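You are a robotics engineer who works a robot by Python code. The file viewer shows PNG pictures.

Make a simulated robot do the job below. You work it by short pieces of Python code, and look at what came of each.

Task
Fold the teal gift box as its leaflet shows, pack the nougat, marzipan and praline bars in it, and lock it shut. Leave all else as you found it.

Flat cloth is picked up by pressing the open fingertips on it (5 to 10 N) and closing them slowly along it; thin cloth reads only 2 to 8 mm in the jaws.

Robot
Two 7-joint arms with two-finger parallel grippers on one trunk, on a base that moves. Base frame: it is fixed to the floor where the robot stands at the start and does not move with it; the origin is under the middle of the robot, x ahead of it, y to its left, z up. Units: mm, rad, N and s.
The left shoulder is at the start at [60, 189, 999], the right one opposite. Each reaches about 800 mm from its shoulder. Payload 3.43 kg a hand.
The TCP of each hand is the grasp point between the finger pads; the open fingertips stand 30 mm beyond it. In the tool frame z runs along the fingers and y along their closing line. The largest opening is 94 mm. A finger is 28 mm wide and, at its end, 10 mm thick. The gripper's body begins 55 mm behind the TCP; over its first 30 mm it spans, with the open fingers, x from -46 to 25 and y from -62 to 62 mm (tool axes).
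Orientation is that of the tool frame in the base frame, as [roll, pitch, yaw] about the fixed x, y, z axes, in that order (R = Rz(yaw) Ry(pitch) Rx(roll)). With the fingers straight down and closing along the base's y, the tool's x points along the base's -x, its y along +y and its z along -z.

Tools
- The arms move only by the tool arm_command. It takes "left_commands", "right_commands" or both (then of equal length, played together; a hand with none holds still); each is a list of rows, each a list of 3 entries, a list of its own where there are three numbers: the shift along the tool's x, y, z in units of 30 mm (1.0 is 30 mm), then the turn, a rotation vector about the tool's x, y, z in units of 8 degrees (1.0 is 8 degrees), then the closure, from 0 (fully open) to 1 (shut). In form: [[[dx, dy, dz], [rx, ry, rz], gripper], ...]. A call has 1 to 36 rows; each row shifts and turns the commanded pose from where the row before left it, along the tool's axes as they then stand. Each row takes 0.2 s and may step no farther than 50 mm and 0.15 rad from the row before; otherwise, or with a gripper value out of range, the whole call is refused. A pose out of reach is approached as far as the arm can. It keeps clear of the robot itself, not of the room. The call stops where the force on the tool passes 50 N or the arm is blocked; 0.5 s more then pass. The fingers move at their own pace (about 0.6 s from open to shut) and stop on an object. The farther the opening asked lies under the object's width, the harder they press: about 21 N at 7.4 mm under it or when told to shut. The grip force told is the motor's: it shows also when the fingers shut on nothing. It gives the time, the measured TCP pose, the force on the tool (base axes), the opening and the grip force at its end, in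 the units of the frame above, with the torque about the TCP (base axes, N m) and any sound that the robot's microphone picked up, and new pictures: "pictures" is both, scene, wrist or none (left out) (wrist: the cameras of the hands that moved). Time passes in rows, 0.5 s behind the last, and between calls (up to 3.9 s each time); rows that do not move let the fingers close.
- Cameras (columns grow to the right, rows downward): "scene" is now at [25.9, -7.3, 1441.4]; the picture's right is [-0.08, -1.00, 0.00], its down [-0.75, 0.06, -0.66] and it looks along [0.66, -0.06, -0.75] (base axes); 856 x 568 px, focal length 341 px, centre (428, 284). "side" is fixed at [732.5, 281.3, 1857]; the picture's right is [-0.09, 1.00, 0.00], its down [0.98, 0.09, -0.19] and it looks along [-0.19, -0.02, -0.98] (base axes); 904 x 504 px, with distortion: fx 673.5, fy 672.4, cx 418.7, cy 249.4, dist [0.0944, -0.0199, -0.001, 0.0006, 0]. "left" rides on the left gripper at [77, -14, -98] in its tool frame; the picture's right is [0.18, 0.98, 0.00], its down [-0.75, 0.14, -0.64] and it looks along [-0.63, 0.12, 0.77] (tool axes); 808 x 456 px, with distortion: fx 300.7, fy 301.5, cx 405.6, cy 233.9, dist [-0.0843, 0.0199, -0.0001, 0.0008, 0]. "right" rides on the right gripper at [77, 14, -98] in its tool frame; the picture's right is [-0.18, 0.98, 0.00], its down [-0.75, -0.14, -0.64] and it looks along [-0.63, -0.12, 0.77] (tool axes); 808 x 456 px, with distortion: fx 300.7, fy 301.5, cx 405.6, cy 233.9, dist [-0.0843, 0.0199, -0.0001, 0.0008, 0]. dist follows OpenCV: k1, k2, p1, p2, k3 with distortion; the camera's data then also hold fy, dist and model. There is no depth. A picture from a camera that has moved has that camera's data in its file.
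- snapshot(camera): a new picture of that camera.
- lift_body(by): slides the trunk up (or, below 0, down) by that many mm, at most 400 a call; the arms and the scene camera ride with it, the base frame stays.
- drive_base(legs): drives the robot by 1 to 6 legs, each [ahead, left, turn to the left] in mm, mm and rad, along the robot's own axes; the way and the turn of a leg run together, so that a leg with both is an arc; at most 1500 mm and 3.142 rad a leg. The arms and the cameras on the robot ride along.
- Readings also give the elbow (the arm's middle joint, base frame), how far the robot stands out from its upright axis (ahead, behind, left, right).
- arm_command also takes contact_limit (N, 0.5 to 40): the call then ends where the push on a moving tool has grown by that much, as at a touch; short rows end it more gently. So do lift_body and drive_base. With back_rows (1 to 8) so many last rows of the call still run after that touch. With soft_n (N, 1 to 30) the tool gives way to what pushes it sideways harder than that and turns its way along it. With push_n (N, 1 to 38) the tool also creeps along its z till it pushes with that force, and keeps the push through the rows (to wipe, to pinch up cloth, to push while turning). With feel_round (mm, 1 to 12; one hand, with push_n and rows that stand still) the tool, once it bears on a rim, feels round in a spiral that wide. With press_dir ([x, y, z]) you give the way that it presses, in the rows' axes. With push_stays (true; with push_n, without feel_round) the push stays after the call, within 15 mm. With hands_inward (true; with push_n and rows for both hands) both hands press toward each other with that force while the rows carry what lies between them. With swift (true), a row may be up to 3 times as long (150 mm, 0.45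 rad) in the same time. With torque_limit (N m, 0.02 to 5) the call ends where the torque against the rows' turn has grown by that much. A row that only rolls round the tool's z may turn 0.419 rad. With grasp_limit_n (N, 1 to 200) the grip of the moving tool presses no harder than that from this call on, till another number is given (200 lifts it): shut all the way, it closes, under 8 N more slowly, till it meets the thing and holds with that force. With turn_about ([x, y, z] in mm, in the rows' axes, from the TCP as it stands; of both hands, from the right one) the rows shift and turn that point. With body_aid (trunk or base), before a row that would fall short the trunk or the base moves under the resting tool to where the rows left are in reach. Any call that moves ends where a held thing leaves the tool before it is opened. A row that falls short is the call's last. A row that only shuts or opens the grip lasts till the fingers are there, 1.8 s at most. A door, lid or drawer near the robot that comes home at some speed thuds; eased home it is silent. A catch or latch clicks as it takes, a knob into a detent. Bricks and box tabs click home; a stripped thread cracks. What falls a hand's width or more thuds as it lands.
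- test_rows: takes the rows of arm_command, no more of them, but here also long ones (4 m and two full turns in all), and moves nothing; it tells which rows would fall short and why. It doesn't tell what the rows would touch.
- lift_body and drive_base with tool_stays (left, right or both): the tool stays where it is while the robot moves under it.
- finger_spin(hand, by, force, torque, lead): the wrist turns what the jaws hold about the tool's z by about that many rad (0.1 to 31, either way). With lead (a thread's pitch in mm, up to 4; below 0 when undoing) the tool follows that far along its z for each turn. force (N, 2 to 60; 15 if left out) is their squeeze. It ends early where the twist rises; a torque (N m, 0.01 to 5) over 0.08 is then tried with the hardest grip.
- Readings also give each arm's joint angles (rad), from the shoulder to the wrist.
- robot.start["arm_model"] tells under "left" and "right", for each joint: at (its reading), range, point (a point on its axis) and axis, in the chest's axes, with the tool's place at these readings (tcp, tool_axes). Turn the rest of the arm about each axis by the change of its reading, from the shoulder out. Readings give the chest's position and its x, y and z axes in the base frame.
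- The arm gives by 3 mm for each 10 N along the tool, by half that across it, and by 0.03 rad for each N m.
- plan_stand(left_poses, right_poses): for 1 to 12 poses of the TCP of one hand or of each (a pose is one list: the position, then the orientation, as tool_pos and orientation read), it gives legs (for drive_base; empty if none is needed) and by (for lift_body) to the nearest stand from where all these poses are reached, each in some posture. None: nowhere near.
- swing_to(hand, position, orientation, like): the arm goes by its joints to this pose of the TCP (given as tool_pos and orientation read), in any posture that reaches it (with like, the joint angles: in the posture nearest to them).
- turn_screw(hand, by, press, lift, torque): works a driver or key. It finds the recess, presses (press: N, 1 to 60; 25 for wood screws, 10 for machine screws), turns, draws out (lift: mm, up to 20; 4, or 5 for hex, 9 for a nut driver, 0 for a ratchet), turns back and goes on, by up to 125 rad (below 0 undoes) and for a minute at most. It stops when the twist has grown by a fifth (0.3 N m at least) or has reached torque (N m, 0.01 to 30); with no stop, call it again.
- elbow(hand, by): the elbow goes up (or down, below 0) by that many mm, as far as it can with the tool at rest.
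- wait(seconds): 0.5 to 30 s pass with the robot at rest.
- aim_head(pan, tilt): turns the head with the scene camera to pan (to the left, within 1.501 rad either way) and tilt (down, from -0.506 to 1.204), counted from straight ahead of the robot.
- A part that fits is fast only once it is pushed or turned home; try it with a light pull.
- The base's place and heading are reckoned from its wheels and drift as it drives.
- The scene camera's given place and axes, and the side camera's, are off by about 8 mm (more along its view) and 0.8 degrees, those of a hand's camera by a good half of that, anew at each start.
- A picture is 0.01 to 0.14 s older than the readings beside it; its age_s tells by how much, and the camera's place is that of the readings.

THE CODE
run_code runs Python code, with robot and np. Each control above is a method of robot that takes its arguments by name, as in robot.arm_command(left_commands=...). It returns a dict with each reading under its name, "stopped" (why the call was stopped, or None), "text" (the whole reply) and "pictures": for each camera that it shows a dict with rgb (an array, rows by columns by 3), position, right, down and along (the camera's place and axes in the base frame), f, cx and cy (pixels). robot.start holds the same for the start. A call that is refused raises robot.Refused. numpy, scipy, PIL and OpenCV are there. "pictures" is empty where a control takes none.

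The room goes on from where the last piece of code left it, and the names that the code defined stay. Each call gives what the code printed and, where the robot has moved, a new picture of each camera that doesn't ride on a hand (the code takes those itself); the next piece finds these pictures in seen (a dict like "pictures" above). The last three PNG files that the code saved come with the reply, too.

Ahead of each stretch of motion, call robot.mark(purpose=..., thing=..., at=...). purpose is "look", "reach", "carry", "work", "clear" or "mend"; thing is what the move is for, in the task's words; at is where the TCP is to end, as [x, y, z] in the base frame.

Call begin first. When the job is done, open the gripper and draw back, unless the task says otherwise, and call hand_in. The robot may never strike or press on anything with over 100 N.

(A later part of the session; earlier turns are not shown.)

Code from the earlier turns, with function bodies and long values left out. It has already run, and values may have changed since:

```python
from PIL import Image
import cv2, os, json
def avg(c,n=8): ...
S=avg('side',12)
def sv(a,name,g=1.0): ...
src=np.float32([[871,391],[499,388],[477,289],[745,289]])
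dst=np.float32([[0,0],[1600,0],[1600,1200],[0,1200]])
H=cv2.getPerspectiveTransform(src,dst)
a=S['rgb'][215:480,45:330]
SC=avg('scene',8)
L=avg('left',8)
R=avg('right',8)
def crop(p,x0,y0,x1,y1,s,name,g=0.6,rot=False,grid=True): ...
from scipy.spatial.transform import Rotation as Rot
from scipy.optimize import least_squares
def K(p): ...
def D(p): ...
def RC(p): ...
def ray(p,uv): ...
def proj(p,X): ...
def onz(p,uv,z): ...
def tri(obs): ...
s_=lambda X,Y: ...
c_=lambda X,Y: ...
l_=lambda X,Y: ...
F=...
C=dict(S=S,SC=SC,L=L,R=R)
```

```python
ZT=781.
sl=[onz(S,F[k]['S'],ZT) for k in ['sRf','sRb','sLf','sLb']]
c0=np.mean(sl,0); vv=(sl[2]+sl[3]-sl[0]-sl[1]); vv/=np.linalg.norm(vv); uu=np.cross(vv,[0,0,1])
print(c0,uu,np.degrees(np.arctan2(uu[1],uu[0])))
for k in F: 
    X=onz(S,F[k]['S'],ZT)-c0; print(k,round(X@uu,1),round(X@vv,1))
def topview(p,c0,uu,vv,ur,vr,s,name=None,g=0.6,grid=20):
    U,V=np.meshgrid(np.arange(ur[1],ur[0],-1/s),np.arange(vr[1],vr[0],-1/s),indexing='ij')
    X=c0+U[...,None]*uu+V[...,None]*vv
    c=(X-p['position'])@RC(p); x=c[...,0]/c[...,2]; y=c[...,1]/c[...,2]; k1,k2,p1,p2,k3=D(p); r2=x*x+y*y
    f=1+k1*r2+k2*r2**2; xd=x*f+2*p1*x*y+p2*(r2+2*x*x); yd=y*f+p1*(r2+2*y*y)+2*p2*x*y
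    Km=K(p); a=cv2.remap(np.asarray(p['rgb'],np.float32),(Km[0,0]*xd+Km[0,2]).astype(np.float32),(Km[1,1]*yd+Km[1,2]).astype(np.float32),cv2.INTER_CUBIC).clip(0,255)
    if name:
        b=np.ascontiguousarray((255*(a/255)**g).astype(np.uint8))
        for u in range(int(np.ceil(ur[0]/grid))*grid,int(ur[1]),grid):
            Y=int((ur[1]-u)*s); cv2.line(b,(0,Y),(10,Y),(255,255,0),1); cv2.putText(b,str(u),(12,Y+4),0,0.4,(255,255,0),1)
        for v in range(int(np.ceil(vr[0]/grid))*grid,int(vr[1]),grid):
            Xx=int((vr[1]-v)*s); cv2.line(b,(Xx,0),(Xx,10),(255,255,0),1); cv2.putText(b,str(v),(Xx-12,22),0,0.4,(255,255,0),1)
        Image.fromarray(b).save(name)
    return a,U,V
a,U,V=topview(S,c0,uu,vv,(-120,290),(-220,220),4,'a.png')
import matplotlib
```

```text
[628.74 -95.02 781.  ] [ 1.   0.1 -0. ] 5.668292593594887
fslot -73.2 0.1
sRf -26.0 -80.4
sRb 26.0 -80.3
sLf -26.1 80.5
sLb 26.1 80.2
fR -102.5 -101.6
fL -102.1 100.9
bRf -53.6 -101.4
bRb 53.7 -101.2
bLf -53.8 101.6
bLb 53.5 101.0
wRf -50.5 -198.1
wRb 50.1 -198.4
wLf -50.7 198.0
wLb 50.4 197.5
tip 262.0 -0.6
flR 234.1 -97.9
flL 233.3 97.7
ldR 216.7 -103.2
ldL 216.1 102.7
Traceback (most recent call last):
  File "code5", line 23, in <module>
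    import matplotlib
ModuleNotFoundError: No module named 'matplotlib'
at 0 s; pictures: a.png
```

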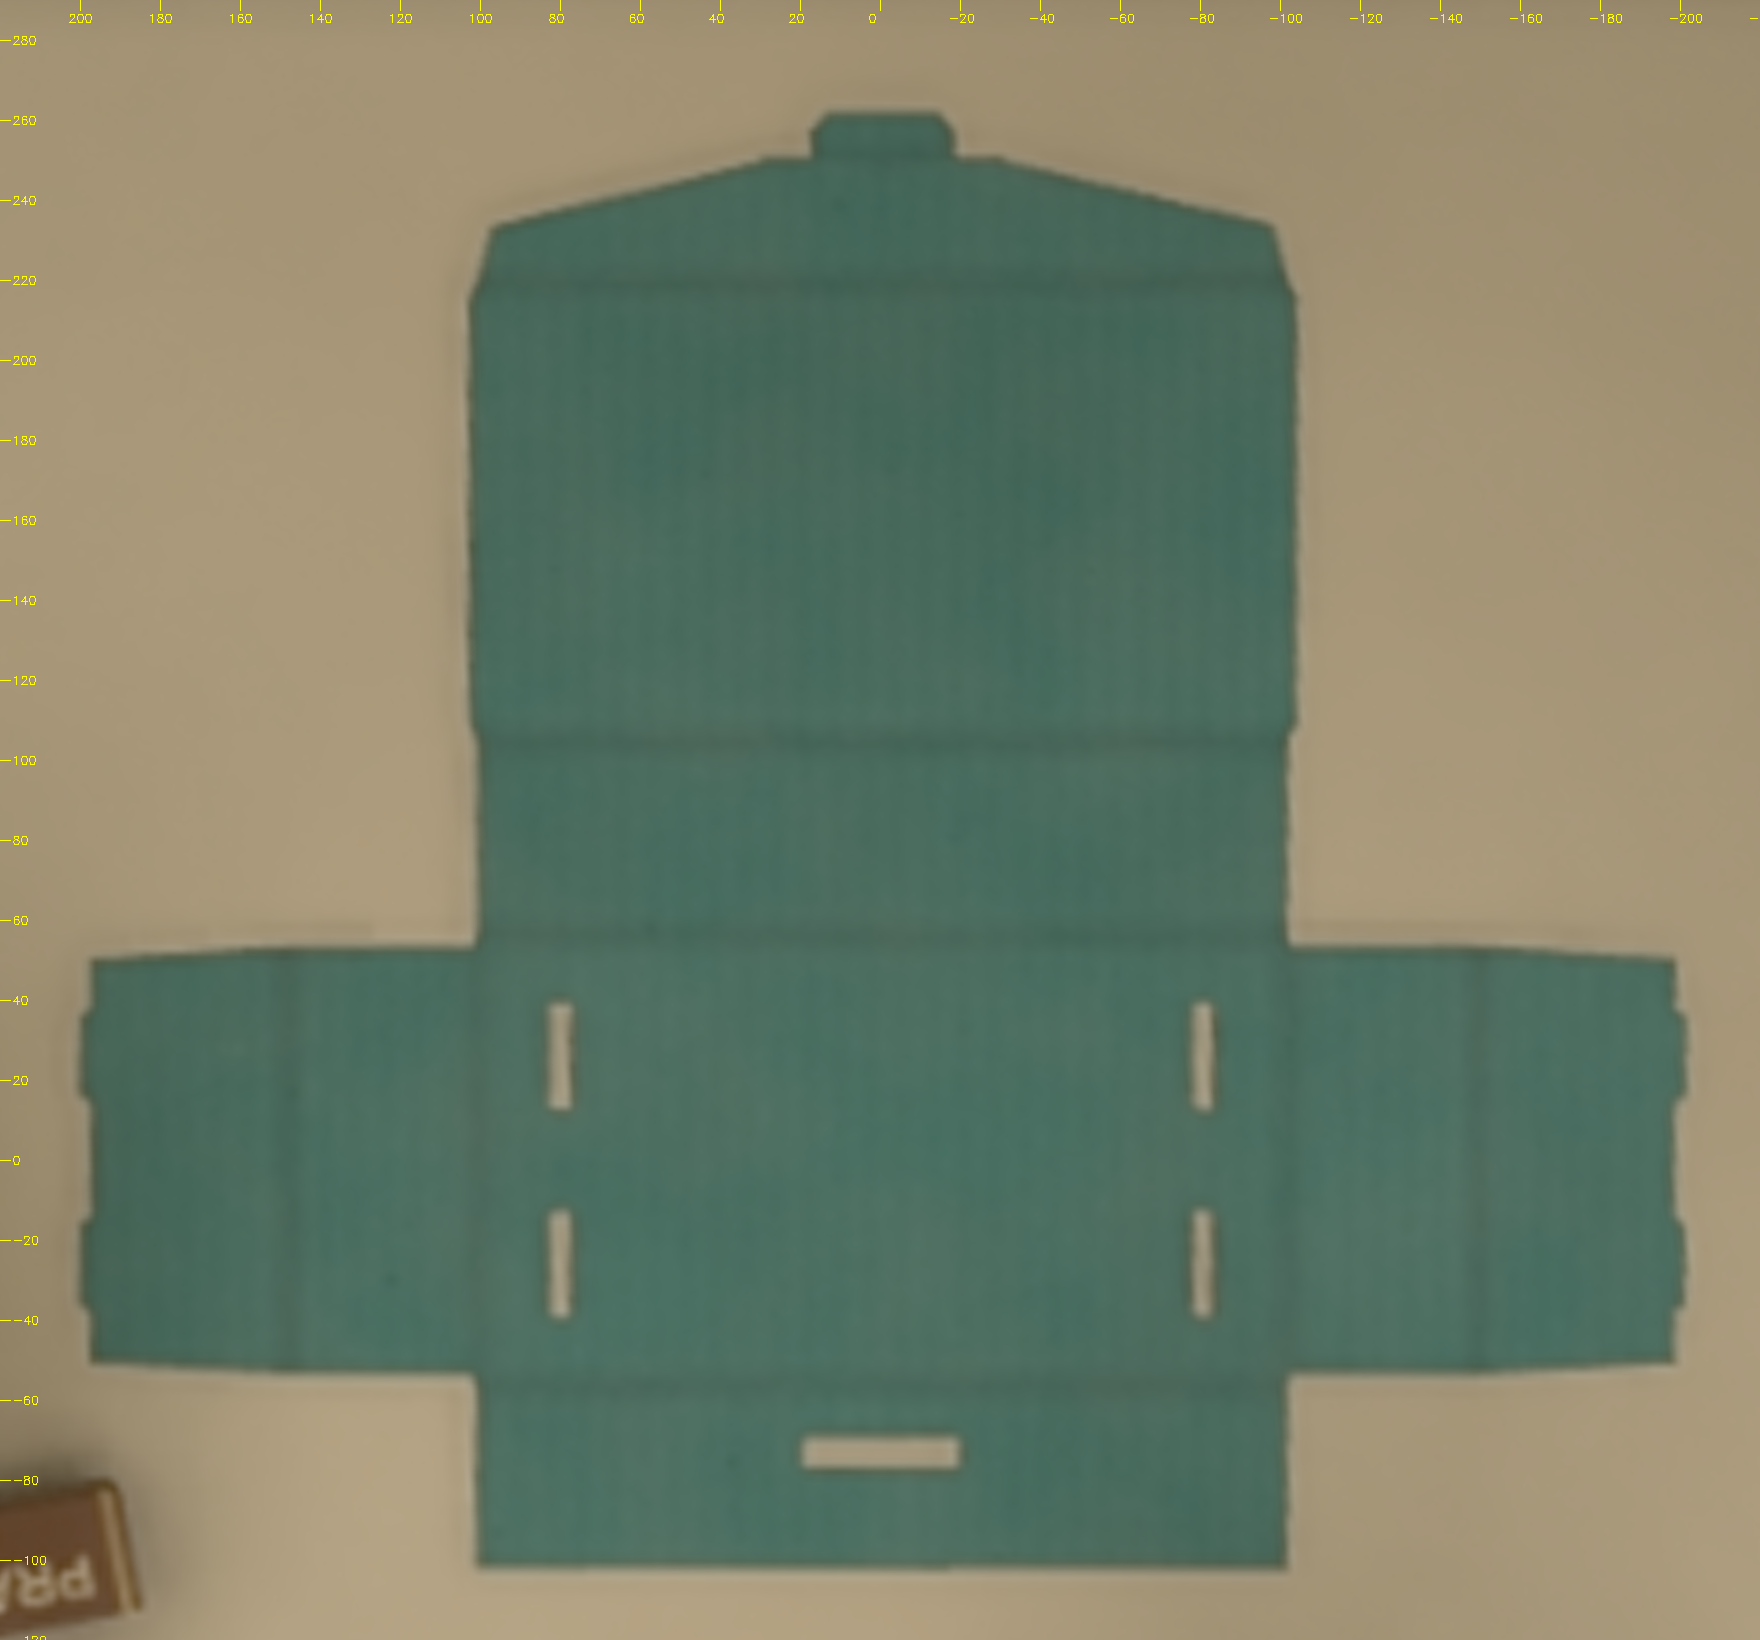

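```python
r_=lambda X,Y:((X+.5)/4-.5+390,(Y+.5)/4-.5+190)
F['fslot']['R']=r_(356,322); F['fR']['R']=r_(56,321); F['wLf']['R']=r_(930,253)
M={'fslot':(-73.2,0),'sRf':(-26,-80.35),'sRb':(26,-80.35),'sLf':(-26,80.35),'sLb':(26,80.35),'fR':(-102.3,-101.3),'fL':(-102.3,101.3),
'bRf':(-53.6,-101.3),'bRb':(53.6,-101.3),'bLf':(-53.6,101.3),'bLb':(53.6,101.3),'wRf':(-50.4,-198),'wRb':(50.4,-198),'wLf':(-50.4,198),'wLb':(50.4,198),
'tip':(262,0),'flR':(233.7,-97.8),'flL':(233.7,97.8),'ldR':(216.4,-103),'ldL':(216.4,103)}
def corr(p,e):
    q=dict(p); Rc=RC(p); q['position']=np.array(p['position'])+Rc@e[:3]; Rn=Rc@Rot.from_rotvec(e[3:6]).as_matrix()
    q['right'],q['down'],q['along']=Rn.T; return q
names=['S','SC','L','R']; sig=dict(S=1,SC=1,L=.55,R=.55)
def res(x,pr=False):
    o=[]; cx,cy,cz,th,sc=x[:5]; u=np.array([np.cos(th),np.sin(th),0]); v=np.array([-u[1],u[0],0])
    for i,n in enumerate(names):
        e=x[5+6*i:11+6*i]; q=corr(C[n],e)
        for k in M:
            if n in F[k]:
                d=proj(q,np.array([cx,cy,cz])+sc*(M[k][0]*u+M[k][1]*v))[0]-F[k][n]; o+=list(d/0.4)
                if pr: print(n,k,d)
        o+=list(e[:3]/(np.array([5,5,8])*sig[n]))+list(e[3:]/(0.008*sig[n]))
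    return np.array(o)
sol=least_squares(res,np.r_[628,-90,781,0.1,1,np.zeros(24)],x_scale='jac'); x=sol.x
print(x[:5],np.degrees(x[3]),x[4]); 
for i,n in enumerate(names): print(n,x[5+6*i:8+6*i],np.degrees(x[8+6*i:11+6*i]))
res(x,True)
print(np.sqrt(np.diag(np.linalg.inv(sol.jac.T@sol.jac)))[:5])
x0=x.copy()
```

```text
[629.31 -92.23 776.62   0.1    1.01] 5.681421405846348 1.0066236345572164
S [ 3.28  2.17 -3.93] [ 0.06  0.1  -0.03]
SC [ 5.33 -4.51 16.11] [0.25 0.55 0.63]
L [ 0.25 -2.72  1.25] [0.05 0.05 0.22]
R [ 0.63  0.64 -6.41] [-0.07  0.12 -0.26]
S fslot [-0.11 -0.  ]
S sRf [-0.1  -0.03]
S sRb [-0.12 -0.03]
S sLf [-0.15  0.04]
S sLb [ 0.06 -0.07]
S fR [0.09 0.08]
S fL [ 0.21 -0.08]
S bRf [-0.07 -0.02]
S bRb [-0.16 -0.11]
S bLf [-0.23  0.1 ]
S bLb [0.17 0.02]
S wRf [-0.1  0. ]
S wRb [0.07 0.16]
S wLf [-0.08  0.21]
S wLb [ 0.24 -0.05]
S tip [ 0.28 -0.03]
S flR [-0.05 -0.32]
S flL [0.01 0.26]
S ldR [-0.03 -0.23]
S ldL [0.09 0.15]
SC fslot [0.22 0.07]
SC sRf [-0.03 -0.06]
SC sRb [0.11 0.25]
SC sLf [ 0.13 -0.1 ]
SC sLb [0.13 0.15]
SC fL [-0.13 -0.24]
SC bRf [-0.24  0.24]
SC bRb [ 0.01 -0.12]
SC bLf [-0.1  -0.06]
SC bLb [-0.04 -0.24]
SC wLf [ 0.   -0.25]
SC wLb [0.15 0.32]
SC tip [-0.27  0.04]
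SC flR [-0.16  0.25]
SC flL [-0.09 -0.3 ]
SC ldR [ 0.13 -0.09]
SC ldL [0.23 0.1 ]
L fslot [-0.38 -0.15]
L sRf [0.1 0.2]
L sRb [0.21 0.06]
L fR [-0.29 -0.  ]
L bRf [0.81 0.18]
L bRb [-0.2   0.37]
L bLb [-0.32  0.08]
L wRf [ 0.16 -0.08]
L wRb [-0.45 -0.53]
L wLf [ 0.02 -0.03]
L wLb [ 0.31 -0.17]
R fslot [-0.05 -0.05]
R fR [-0.03  0.23]
R wLf [ 0.11 -0.16]
[3.45 2.21 3.8  0.   0.01]
at 0 s; pictures: none, as the robot has not moved
```

```python
crop(L,110,130,320,340,6,'a.png',g=0.5)
crop(L,470,165,660,355,6,'b.png',g=0.5)
crop(SC,250,240,570,380,5,'c.png',g=0.5)
AM=robot.start['arm_model']
def fk(h,q,allp=False):
    m=AM[h]; Rm=np.eye(3); t=np.zeros(3); pts=[]
    for i in range(7):
        p=np.array(m['point'][i]); a=np.array(m['axis'][i]); a=a/np.linalg.norm(a)
        pts.append(Rm@p+t)
        Ri=Rot.from_rotvec(a*(q[i]-m['at'][i])).as_matrix()
        t=t+Rm@(p-Ri@p); Rm=Rm@Ri
    T=Rm@np.array(m['tcp'])+t; Rt=Rm@np.array(m['tool_axes']).T
    return (T,Rt,np.array(pts)) if allp else (T,Rt)
def ik(h,p,Rt,q0=None):
    m=AM[h]; rg=np.array(m['range']); q0=np.array(m['at']) if q0 is None else np.array(q0)
    q0=np.clip(q0,rg[:,0]+1e-3,rg[:,1]-1e-3)
    def f(q):
        T,Rq=fk(h,q); return np.r_[T-p,200*Rot.from_matrix(Rt.T@Rq).as_rotvec(),0.3*(q-q0)]
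    s=least_squares(f,q0,bounds=(rg[:,0],rg[:,1]),max_nfev=60); return s.x,np.linalg.norm(s.fun[:6])
R0=np.diag([-1.,1,-1])
def Rx(d): return Rot.from_euler('x',d,degrees=True).as_matrix()
def Ry(d): return Rot.from_euler('y',d,degrees=True).as_matrix()
def Rz(d): return Rot.from_euler('z',d,degrees=True).as_matrix()
# poses in box frame: tip centre, rotation. Rx(-a): body leans to +v ; Ry(-a): body leans to -u
poses={'hold':([0,60,0],Rx(-30)@R0),'holdp':([0,60,0],Rx(-30)@Ry(-15)@R0),'w0':([0,190,0],R0),'w1':([0,40,50],R0),'w2':([0,50,5],R0),
'front':([-90,45,0],Rz(-90)@R0),'front2':([-90,45,0],Rz(90)@R0),'lidside':([135,95,0],R0),'lidside2':([190,95,0],Ry(-25)@R0),'lidfar':([240,60,0],Ry(-35)@R0),
'noug':([-72,490,0],Rz(-70)@R0),'marz':([0,370,0],Rz(-95)@R0),'pral':([-100,240,0],Rz(-80)@R0),'pralup':([-100,240,90],Rz(-80)@R0),'place':([0,-50,5],R0),'placeup':([0,-50,80],R0),
'flap':([-70,0,15],Ry(-45)@R0),'flap2':([-100,0,55],Ry(-45)@R0)}
for dist,lift in [(430,130),(430,200),(460,150),(410,180)]:
    print(dist,lift,end=': ')
    for k,(p,Rt) in poses.items():
        pc=np.array(p)-30*Rt[:,2]+[dist,0,776-998.4-lift]
        q,e=ik('left',pc,Rt); print(k,round(e,1),end='; ')
    print()
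for uv in [(15,135),(250,136),(420,135),(747,132),(0,290),(0,492),(400,490)]:
    X=onz(corr(S,x0[5:11]),uv,776); print(uv,X,(X-x0[:3])@uu,(X-x0[:3])@vv)
```

```text
430 130: hold 0.0; holdp 0.0; w0 0.0; w1 0.0; w2 0.0; front 0.0; front2 0.0; lidside 0.0; lidside2 0.0; lidfar 0.0; noug 0.0; marz 0.0; pral 0.0; pralup 0.0; place 0.0; placeup 0.0; flap 0.0; flap2 0.0; 
430 200: hold 0.0; holdp 0.0; w0 0.0; w1 0.0; w2 0.0; front 0.0; front2 0.0; lidside 0.0; lidside2 0.0; lidfar 0.0; noug 0.0; marz 0.0; pral 0.0; pralup 0.0; place 0.0; placeup 0.0; flap 0.0; flap2 0.0; 
460 150: hold 0.0; holdp 0.0; w0 0.0; w1 0.0; w2 0.0; front 0.0; front2 0.0; lidside 0.0; lidside2 0.0; lidfar 0.0; noug 0.0; marz 0.0; pral 0.0; pralup 0.0; place 0.0; placeup 0.0; flap 0.0; flap2 0.0; 
410 180: hold 0.0; holdp 0.0; w0 0.0; w1 0.0; w2 0.0; front 0.0; front2 0.0; lidside 0.0; lidside2 0.0; lidfar 0.0; noug 0.0; marz 0.0; pral 0.0; pralup 0.0; place 0.0; placeup 0.0; flap 0.0; flap2 0.0; 
(15, 135) [ 398.21 -410.89  776.  ] -261.4391875130953 -294.273713244232
(250, 136) [358.9  -33.81 776.  ] -263.31271279919747 84.83722654437818
(420, 135) [328.69 250.32 776.  ] -265.32012845968615 370.56464617198105
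(747, 132) [276.01 789.89 776.  ] -264.44630754726893 912.7013750475043
(0, 290) [ 653.2  -381.89  776.  ] -4.839990228378517 -290.6063578467544
(0, 492) [ 948.7  -314.25  776.  ] 295.90096949286976 -252.48516247235872
(400, 490) [899.2  273.92 776.  ] 304.73718235222975 337.7024350979476
at 0 s; pictures: a.png, b.png, c.png
```

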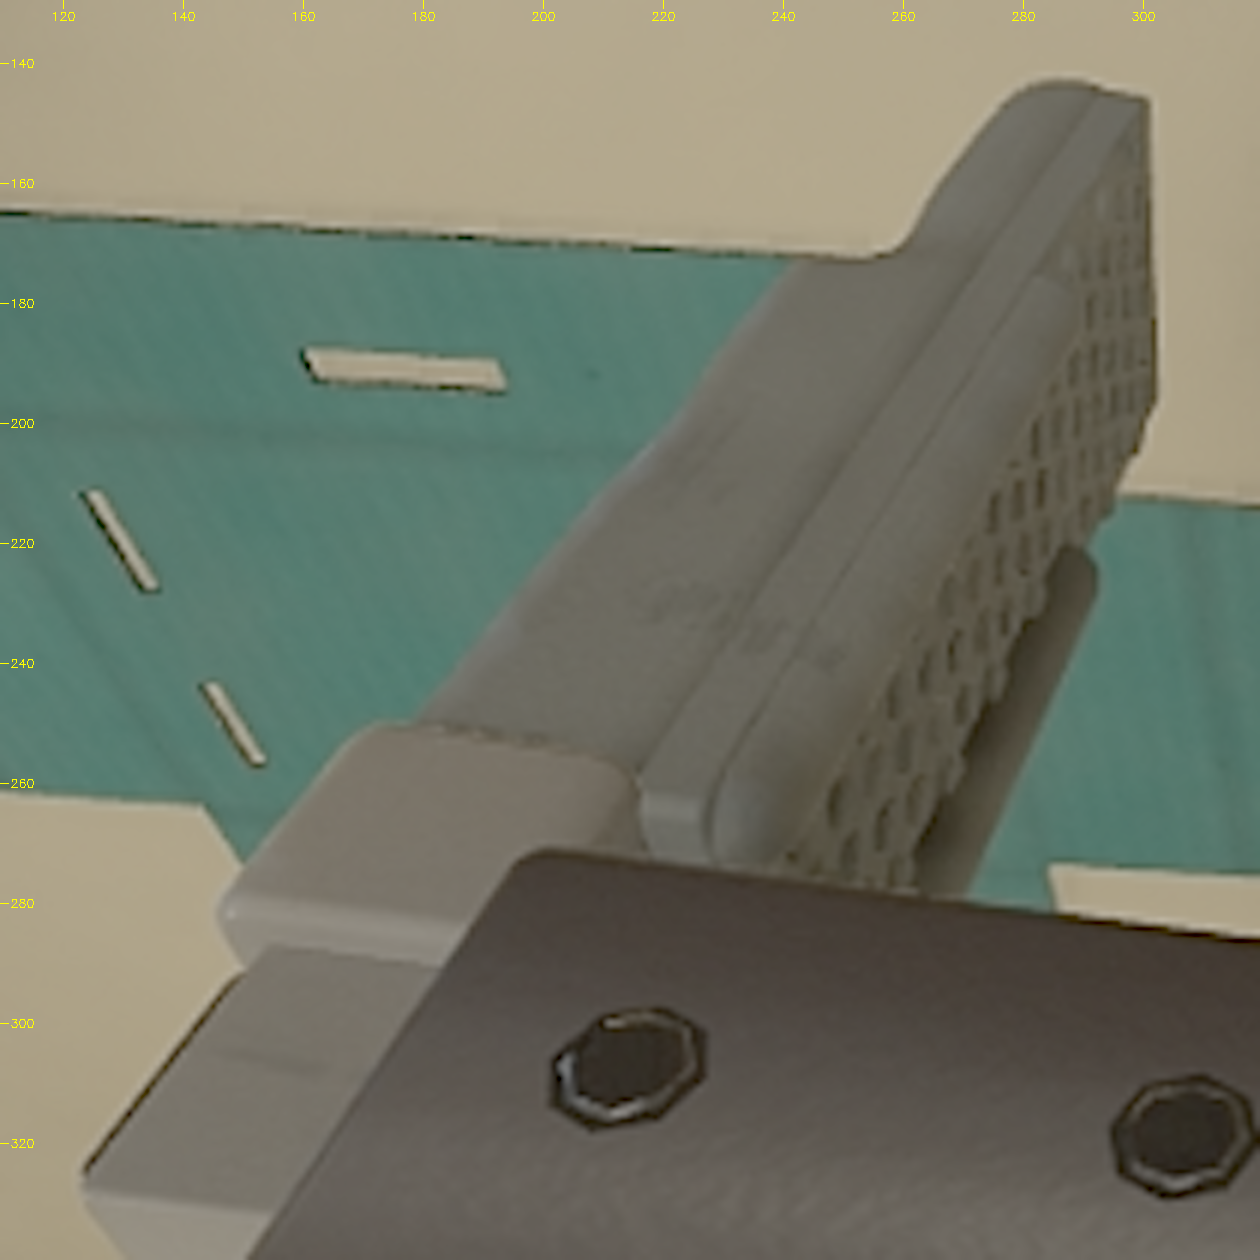

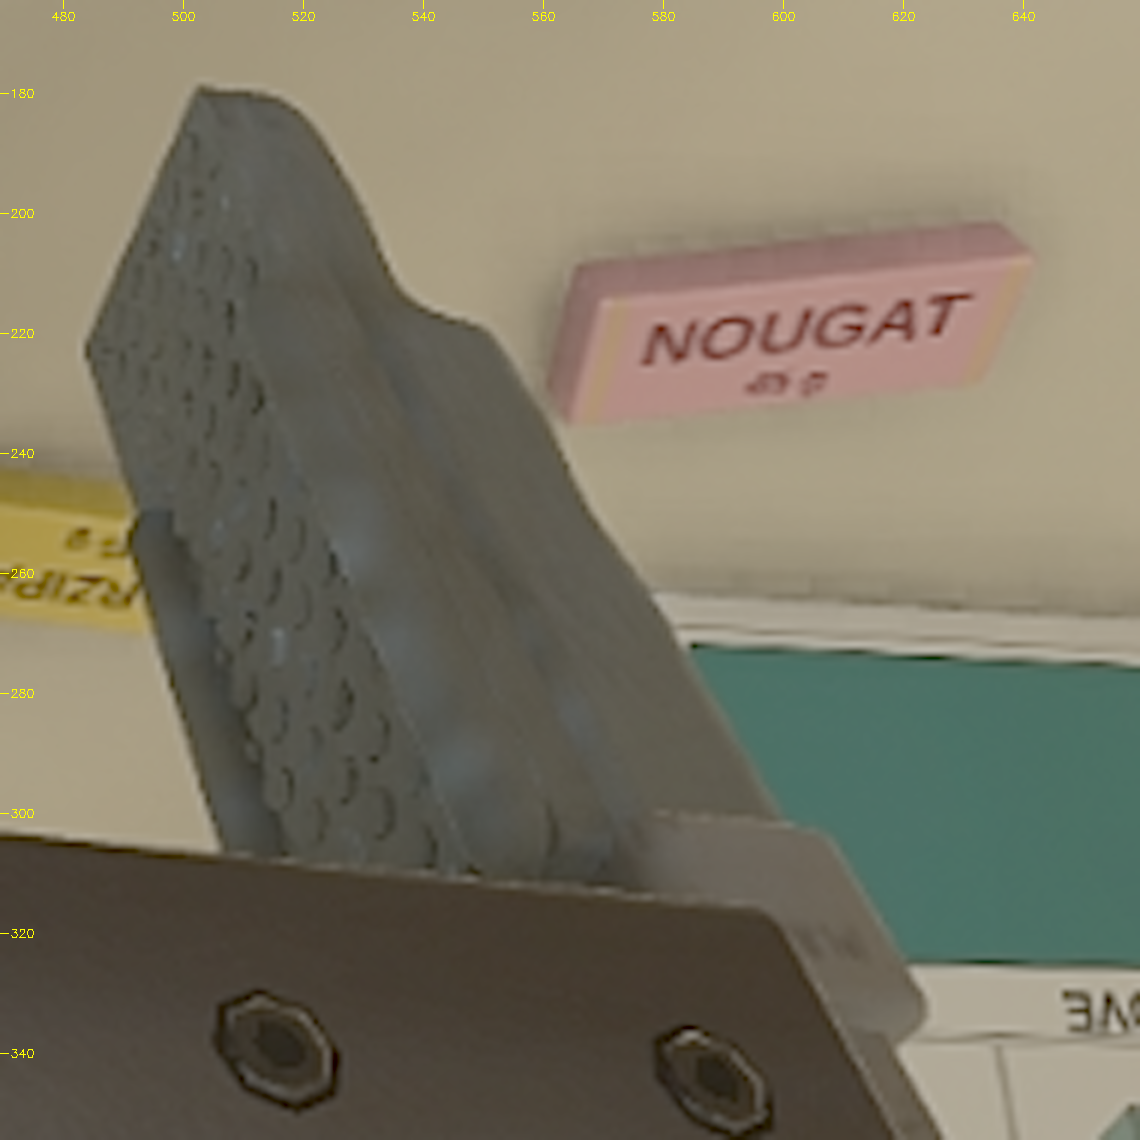

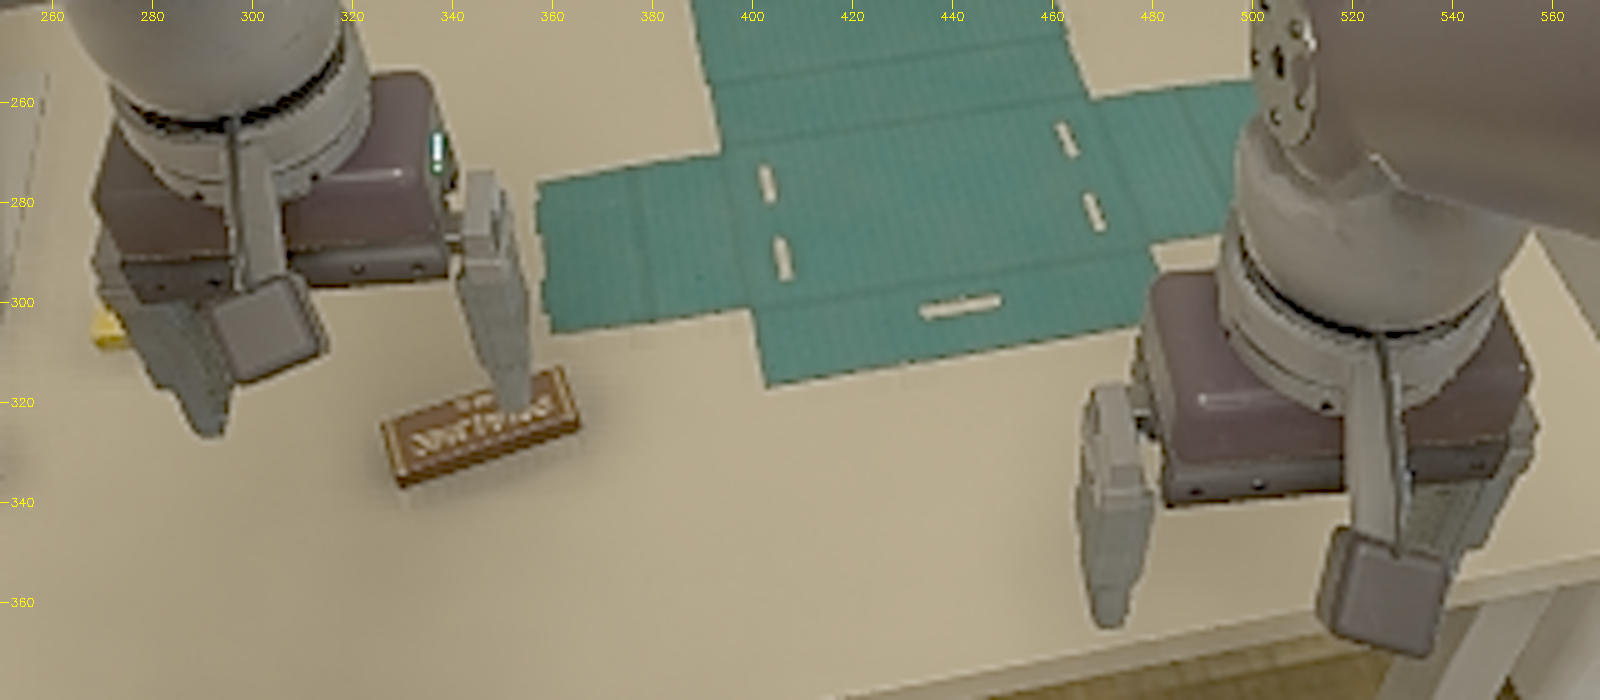

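```python
crop(S,0,0,450,170,4,'a.png',g=0.5)
Sc=corr(S,x0[5:11]); SCc=corr(SC,x0[11:17]); Rc_=corr(R,x0[23:29]); Lc=corr(L,x0[17:23])
for z in [50,150,300]:
    print(z,[onz(Sc,uv,z) for uv in [(250,125),(410,135),(417,45),(259,40)]])
for uv in [(503,445),(511,447)]:
    X=onz(SCc,uv,0); print('leg',X,(X-x0[:3])@uu,(X-x0[:3])@vv)
for uv in [(347,79),(356,74),(363,83)]:
    X=onz(Rc_,uv,0); print('legR',X,(X-x0[:3])@uu,(X-x0[:3])@vv)
def pose(r,h): return np.array(r[h+'_tool_pos'],float),Rot.from_euler('xyz',r[h+'_orientation']).as_matrix()
pl,Rl=pose(robot.start,'left')
def tooln(p,uv,pl,Rl,ax,val):
    o,d=ray(p,uv); o=Rl.T@(o-pl); d=Rl.T@d; return o+d*(val-o[ax])/d[ax]
a_=lambda X,Y:((X+.5)/6-.5+110,(Y+.5)/6-.5+130); b_=lambda X,Y:((X+.5)/6-.5+470,(Y+.5)/6-.5+165)
for XY in [(1150,100),(1100,90),(1050,79),(1010,95),(905,245),(800,262),(645,455),(420,722),(645,790),(705,795)]: print(XY,tooln(L,a_(*XY),pl,Rl,0,14))
print(tooln(L,a_(1158,405),pl,Rl,0,-14))
for XY in [(200,86),(270,93),(305,115),(400,290),(490,333),(660,595),(782,820)]: print(XY,tooln(L,b_(*XY),pl,Rl,0,14))
print(tooln(L,b_(84,350),pl,Rl,0,-14))
```

```text
50 [array([  74.92, -251.5 ,   50.  ]), array([ 59.33, 199.11,  50.  ]), array([-212.81,  192.84,   50.  ]), array([-181.58, -259.79,   50.  ])]
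150 [array([ 111.38, -221.87,  150.  ]), array([ 96.66, 203.85, 150.  ]), array([-160.45,  197.93,  150.  ]), array([-130.95, -229.71,  150.  ])]
300 [array([ 166.07, -177.44,  300.  ]), array([152.64, 210.95, 300.  ]), array([-81.92, 205.55, 300.  ]), array([ -55.  , -184.59,  300.  ])]
leg [ 421.96 -349.69    0.  ] -231.76249762542943 -235.72165280310162
leg [ 411.57 -379.23    0.  ] -245.02406923841562 -264.0924299957269
legR [ 423.78 -379.51    0.  ] -232.89827488708897 -265.57349209999353
legR [ 414.67 -346.06    0.  ] -238.66486411268073 -231.38594284896828
legR [ 446.11 -330.74    0.  ] -205.86378272499 -219.25393663285868
(1150, 100) [ 14.   -46.72  25.55]
(1100, 90) [ 14.   -50.48  25.89]
(1050, 79) [ 14.  -54.3  26.4]
(1010, 95) [ 14.   -56.07  22.9 ]
(905, 245) [ 14.   -55.28   0.68]
(800, 262) [ 14.   -60.3   -3.01]
(645, 455) [ 14.   -59.96 -23.41]
(420, 722) [ 14.   -60.25 -43.82]
(645, 790) [ 14.   -49.41 -45.85]
(705, 795) [ 14.   -46.91 -45.66]
[-14.   -47.2   27.04]
(200, 86) [14.   47.37 27.34]
(270, 93) [14.   53.74 28.4 ]
(305, 115) [14.   55.95 25.67]
(400, 290) [14.   55.58  1.89]
(490, 333) [14.   61.13 -1.66]
(660, 595) [ 14.    62.18 -26.58]
(782, 820) [ 14.    61.48 -42.98]
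[-14.    47.97  28.63]
at 0 s; pictures: a.png
```

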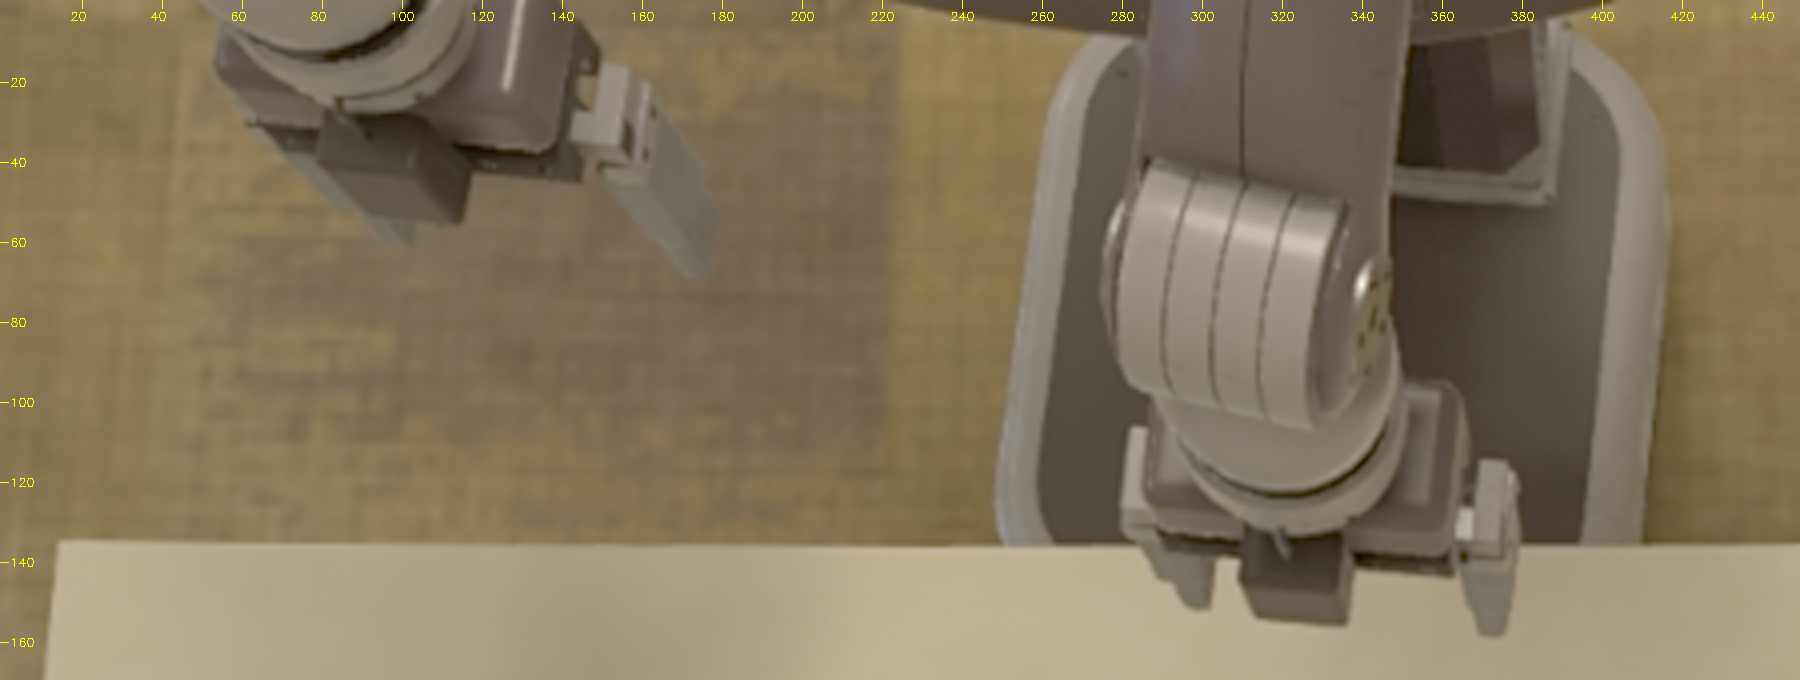

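```python
robot.mark(purpose='reach',thing='teal gift box',at=[590,67,963])
r=robot.lift_body(by=150,tool_stays='both'); print(r['text'])
r=robot.drive_base(legs=[[184,-118,0.100]]); print(r['text'])
last=r
```

```text
time: 3.0
left_tool_pos: [416.1, 137.1, 962.8]
left_orientation: [-3.141, -0.002, 3.141]
left_force: [-0.3, -0.1, 0.5]
left_wrist_torque: [0.0, 0.02, 0.01]
left_gripper_width: 94.2
left_grasp_force: 0.1
left_joint angles: [-0.143, 0.517, 0.129, 2.009, 0.0, 0.489, 0.143]
left_elbow: [261.3, 160.4, 1390.9]
right_tool_pos: [311.9, -160.2, 964.5]
right_orientation: [3.141, -0.002, -3.14]
right_force: [0.6, 0.3, 0.3]
right_wrist_torque: [0.02, 0.0, -0.02]
right_gripper_width: 94.0
right_grasp_force: 0.0
right_joint angles: [-0.113, 0.117, 0.48, 2.236, 0.0, 0.309, 0.113]
right_elbow: [195.1, -171.4, 1414.0]
trunk travel left (down, up): [-721.0, 269.0]
robot x, y, heading: [-0.4, -1.9, -0.001]
stands out: [463.0, 230.0, 263.0, 261.0]
chest position: [0.9, -0.7, 1146.7]
chest axes: [[1.0, 0.0, -0.0011], [0.0, 1.0, 0.0001], [0.0011, -0.0001, 1.0]]
head pan, tilt: [-0.084, 0.852]
time: 5.1
left_tool_pos: [593.8, 77.5, 961.0]
left_orientation: [-3.141, -0.003, -3.033]
left_force: [-0.7, -0.8, 0.3]
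left_wrist_torque: [0.02, 0.02, 0.03]
left_gripper_width: 94.2
left_grasp_force: 0.2
left_joint angles: [-0.143, 0.517, 0.129, 2.007, 0.0, 0.49, 0.143]
left_elbow: [432.6, 81.6, 1389.4]
right_tool_pos: [521.1, -229.8, 964.2]
right_orientation: [3.141, -0.005, -3.031]
right_force: [0.7, 0.0, -0.2]
right_wrist_torque: [-0.04, -0.03, 0.0]
right_gripper_width: 94.0
right_grasp_force: 0.0
right_joint angles: [-0.113, 0.119, 0.478, 2.234, 0.0, 0.312, 0.113]
right_elbow: [407.1, -254.9, 1414.6]
trunk travel left (down, up): [-719.0, 271.0]
robot x, y, heading: [190.8, -103.4, 0.104]
stands out: [465.0, 256.0, 262.0, 262.0]
chest position: [196.2, -103.2, 1145.7]
chest axes: [[0.9941, 0.1088, -0.0024], [-0.1088, 0.9941, 0.0005], [0.0025, -0.0003, 1.0]]
head pan, tilt: [-0.084, 0.852]
at 5 s; pictures: scene, side
```

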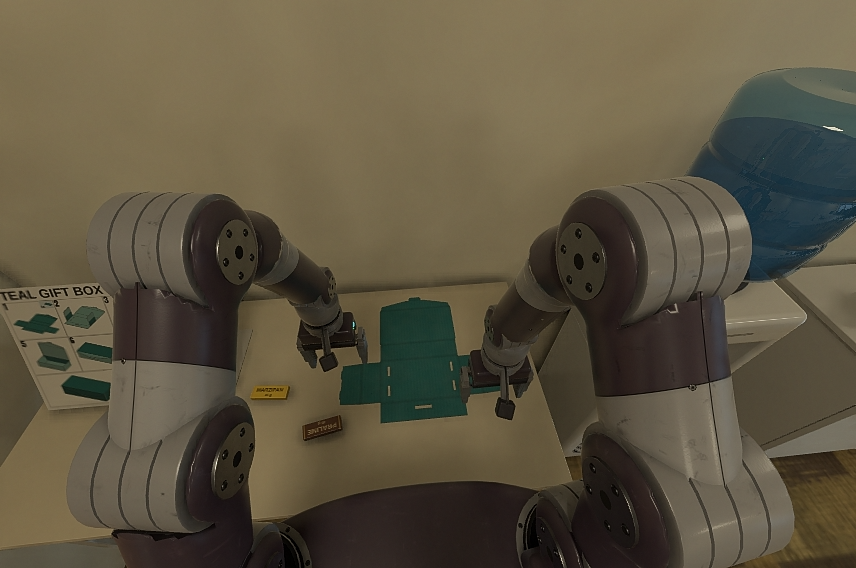

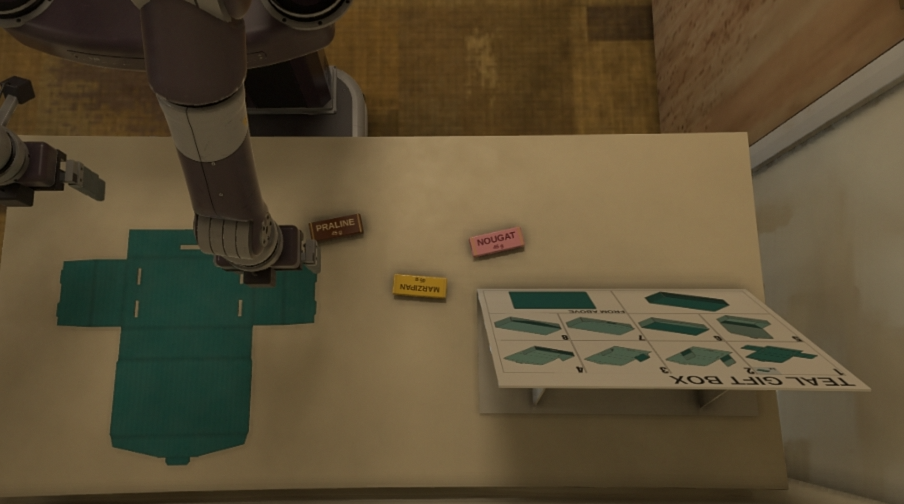

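```python
L1=avg('left',6); R1=avg('right',6); SC1=avg('scene',6); S1=avg('side',6)
st1=robot.snapshot(camera='side'); print(st1['text'])
crop(L1,0,0,808,456,2,'a.png'); crop(R1,0,0,808,456,2,'b.png'); crop(SC1,0,280,120,415,8,'c.png',grid=False)
```

```text
taken
at 5 s; pictures: a.png, b.png, c.png
```

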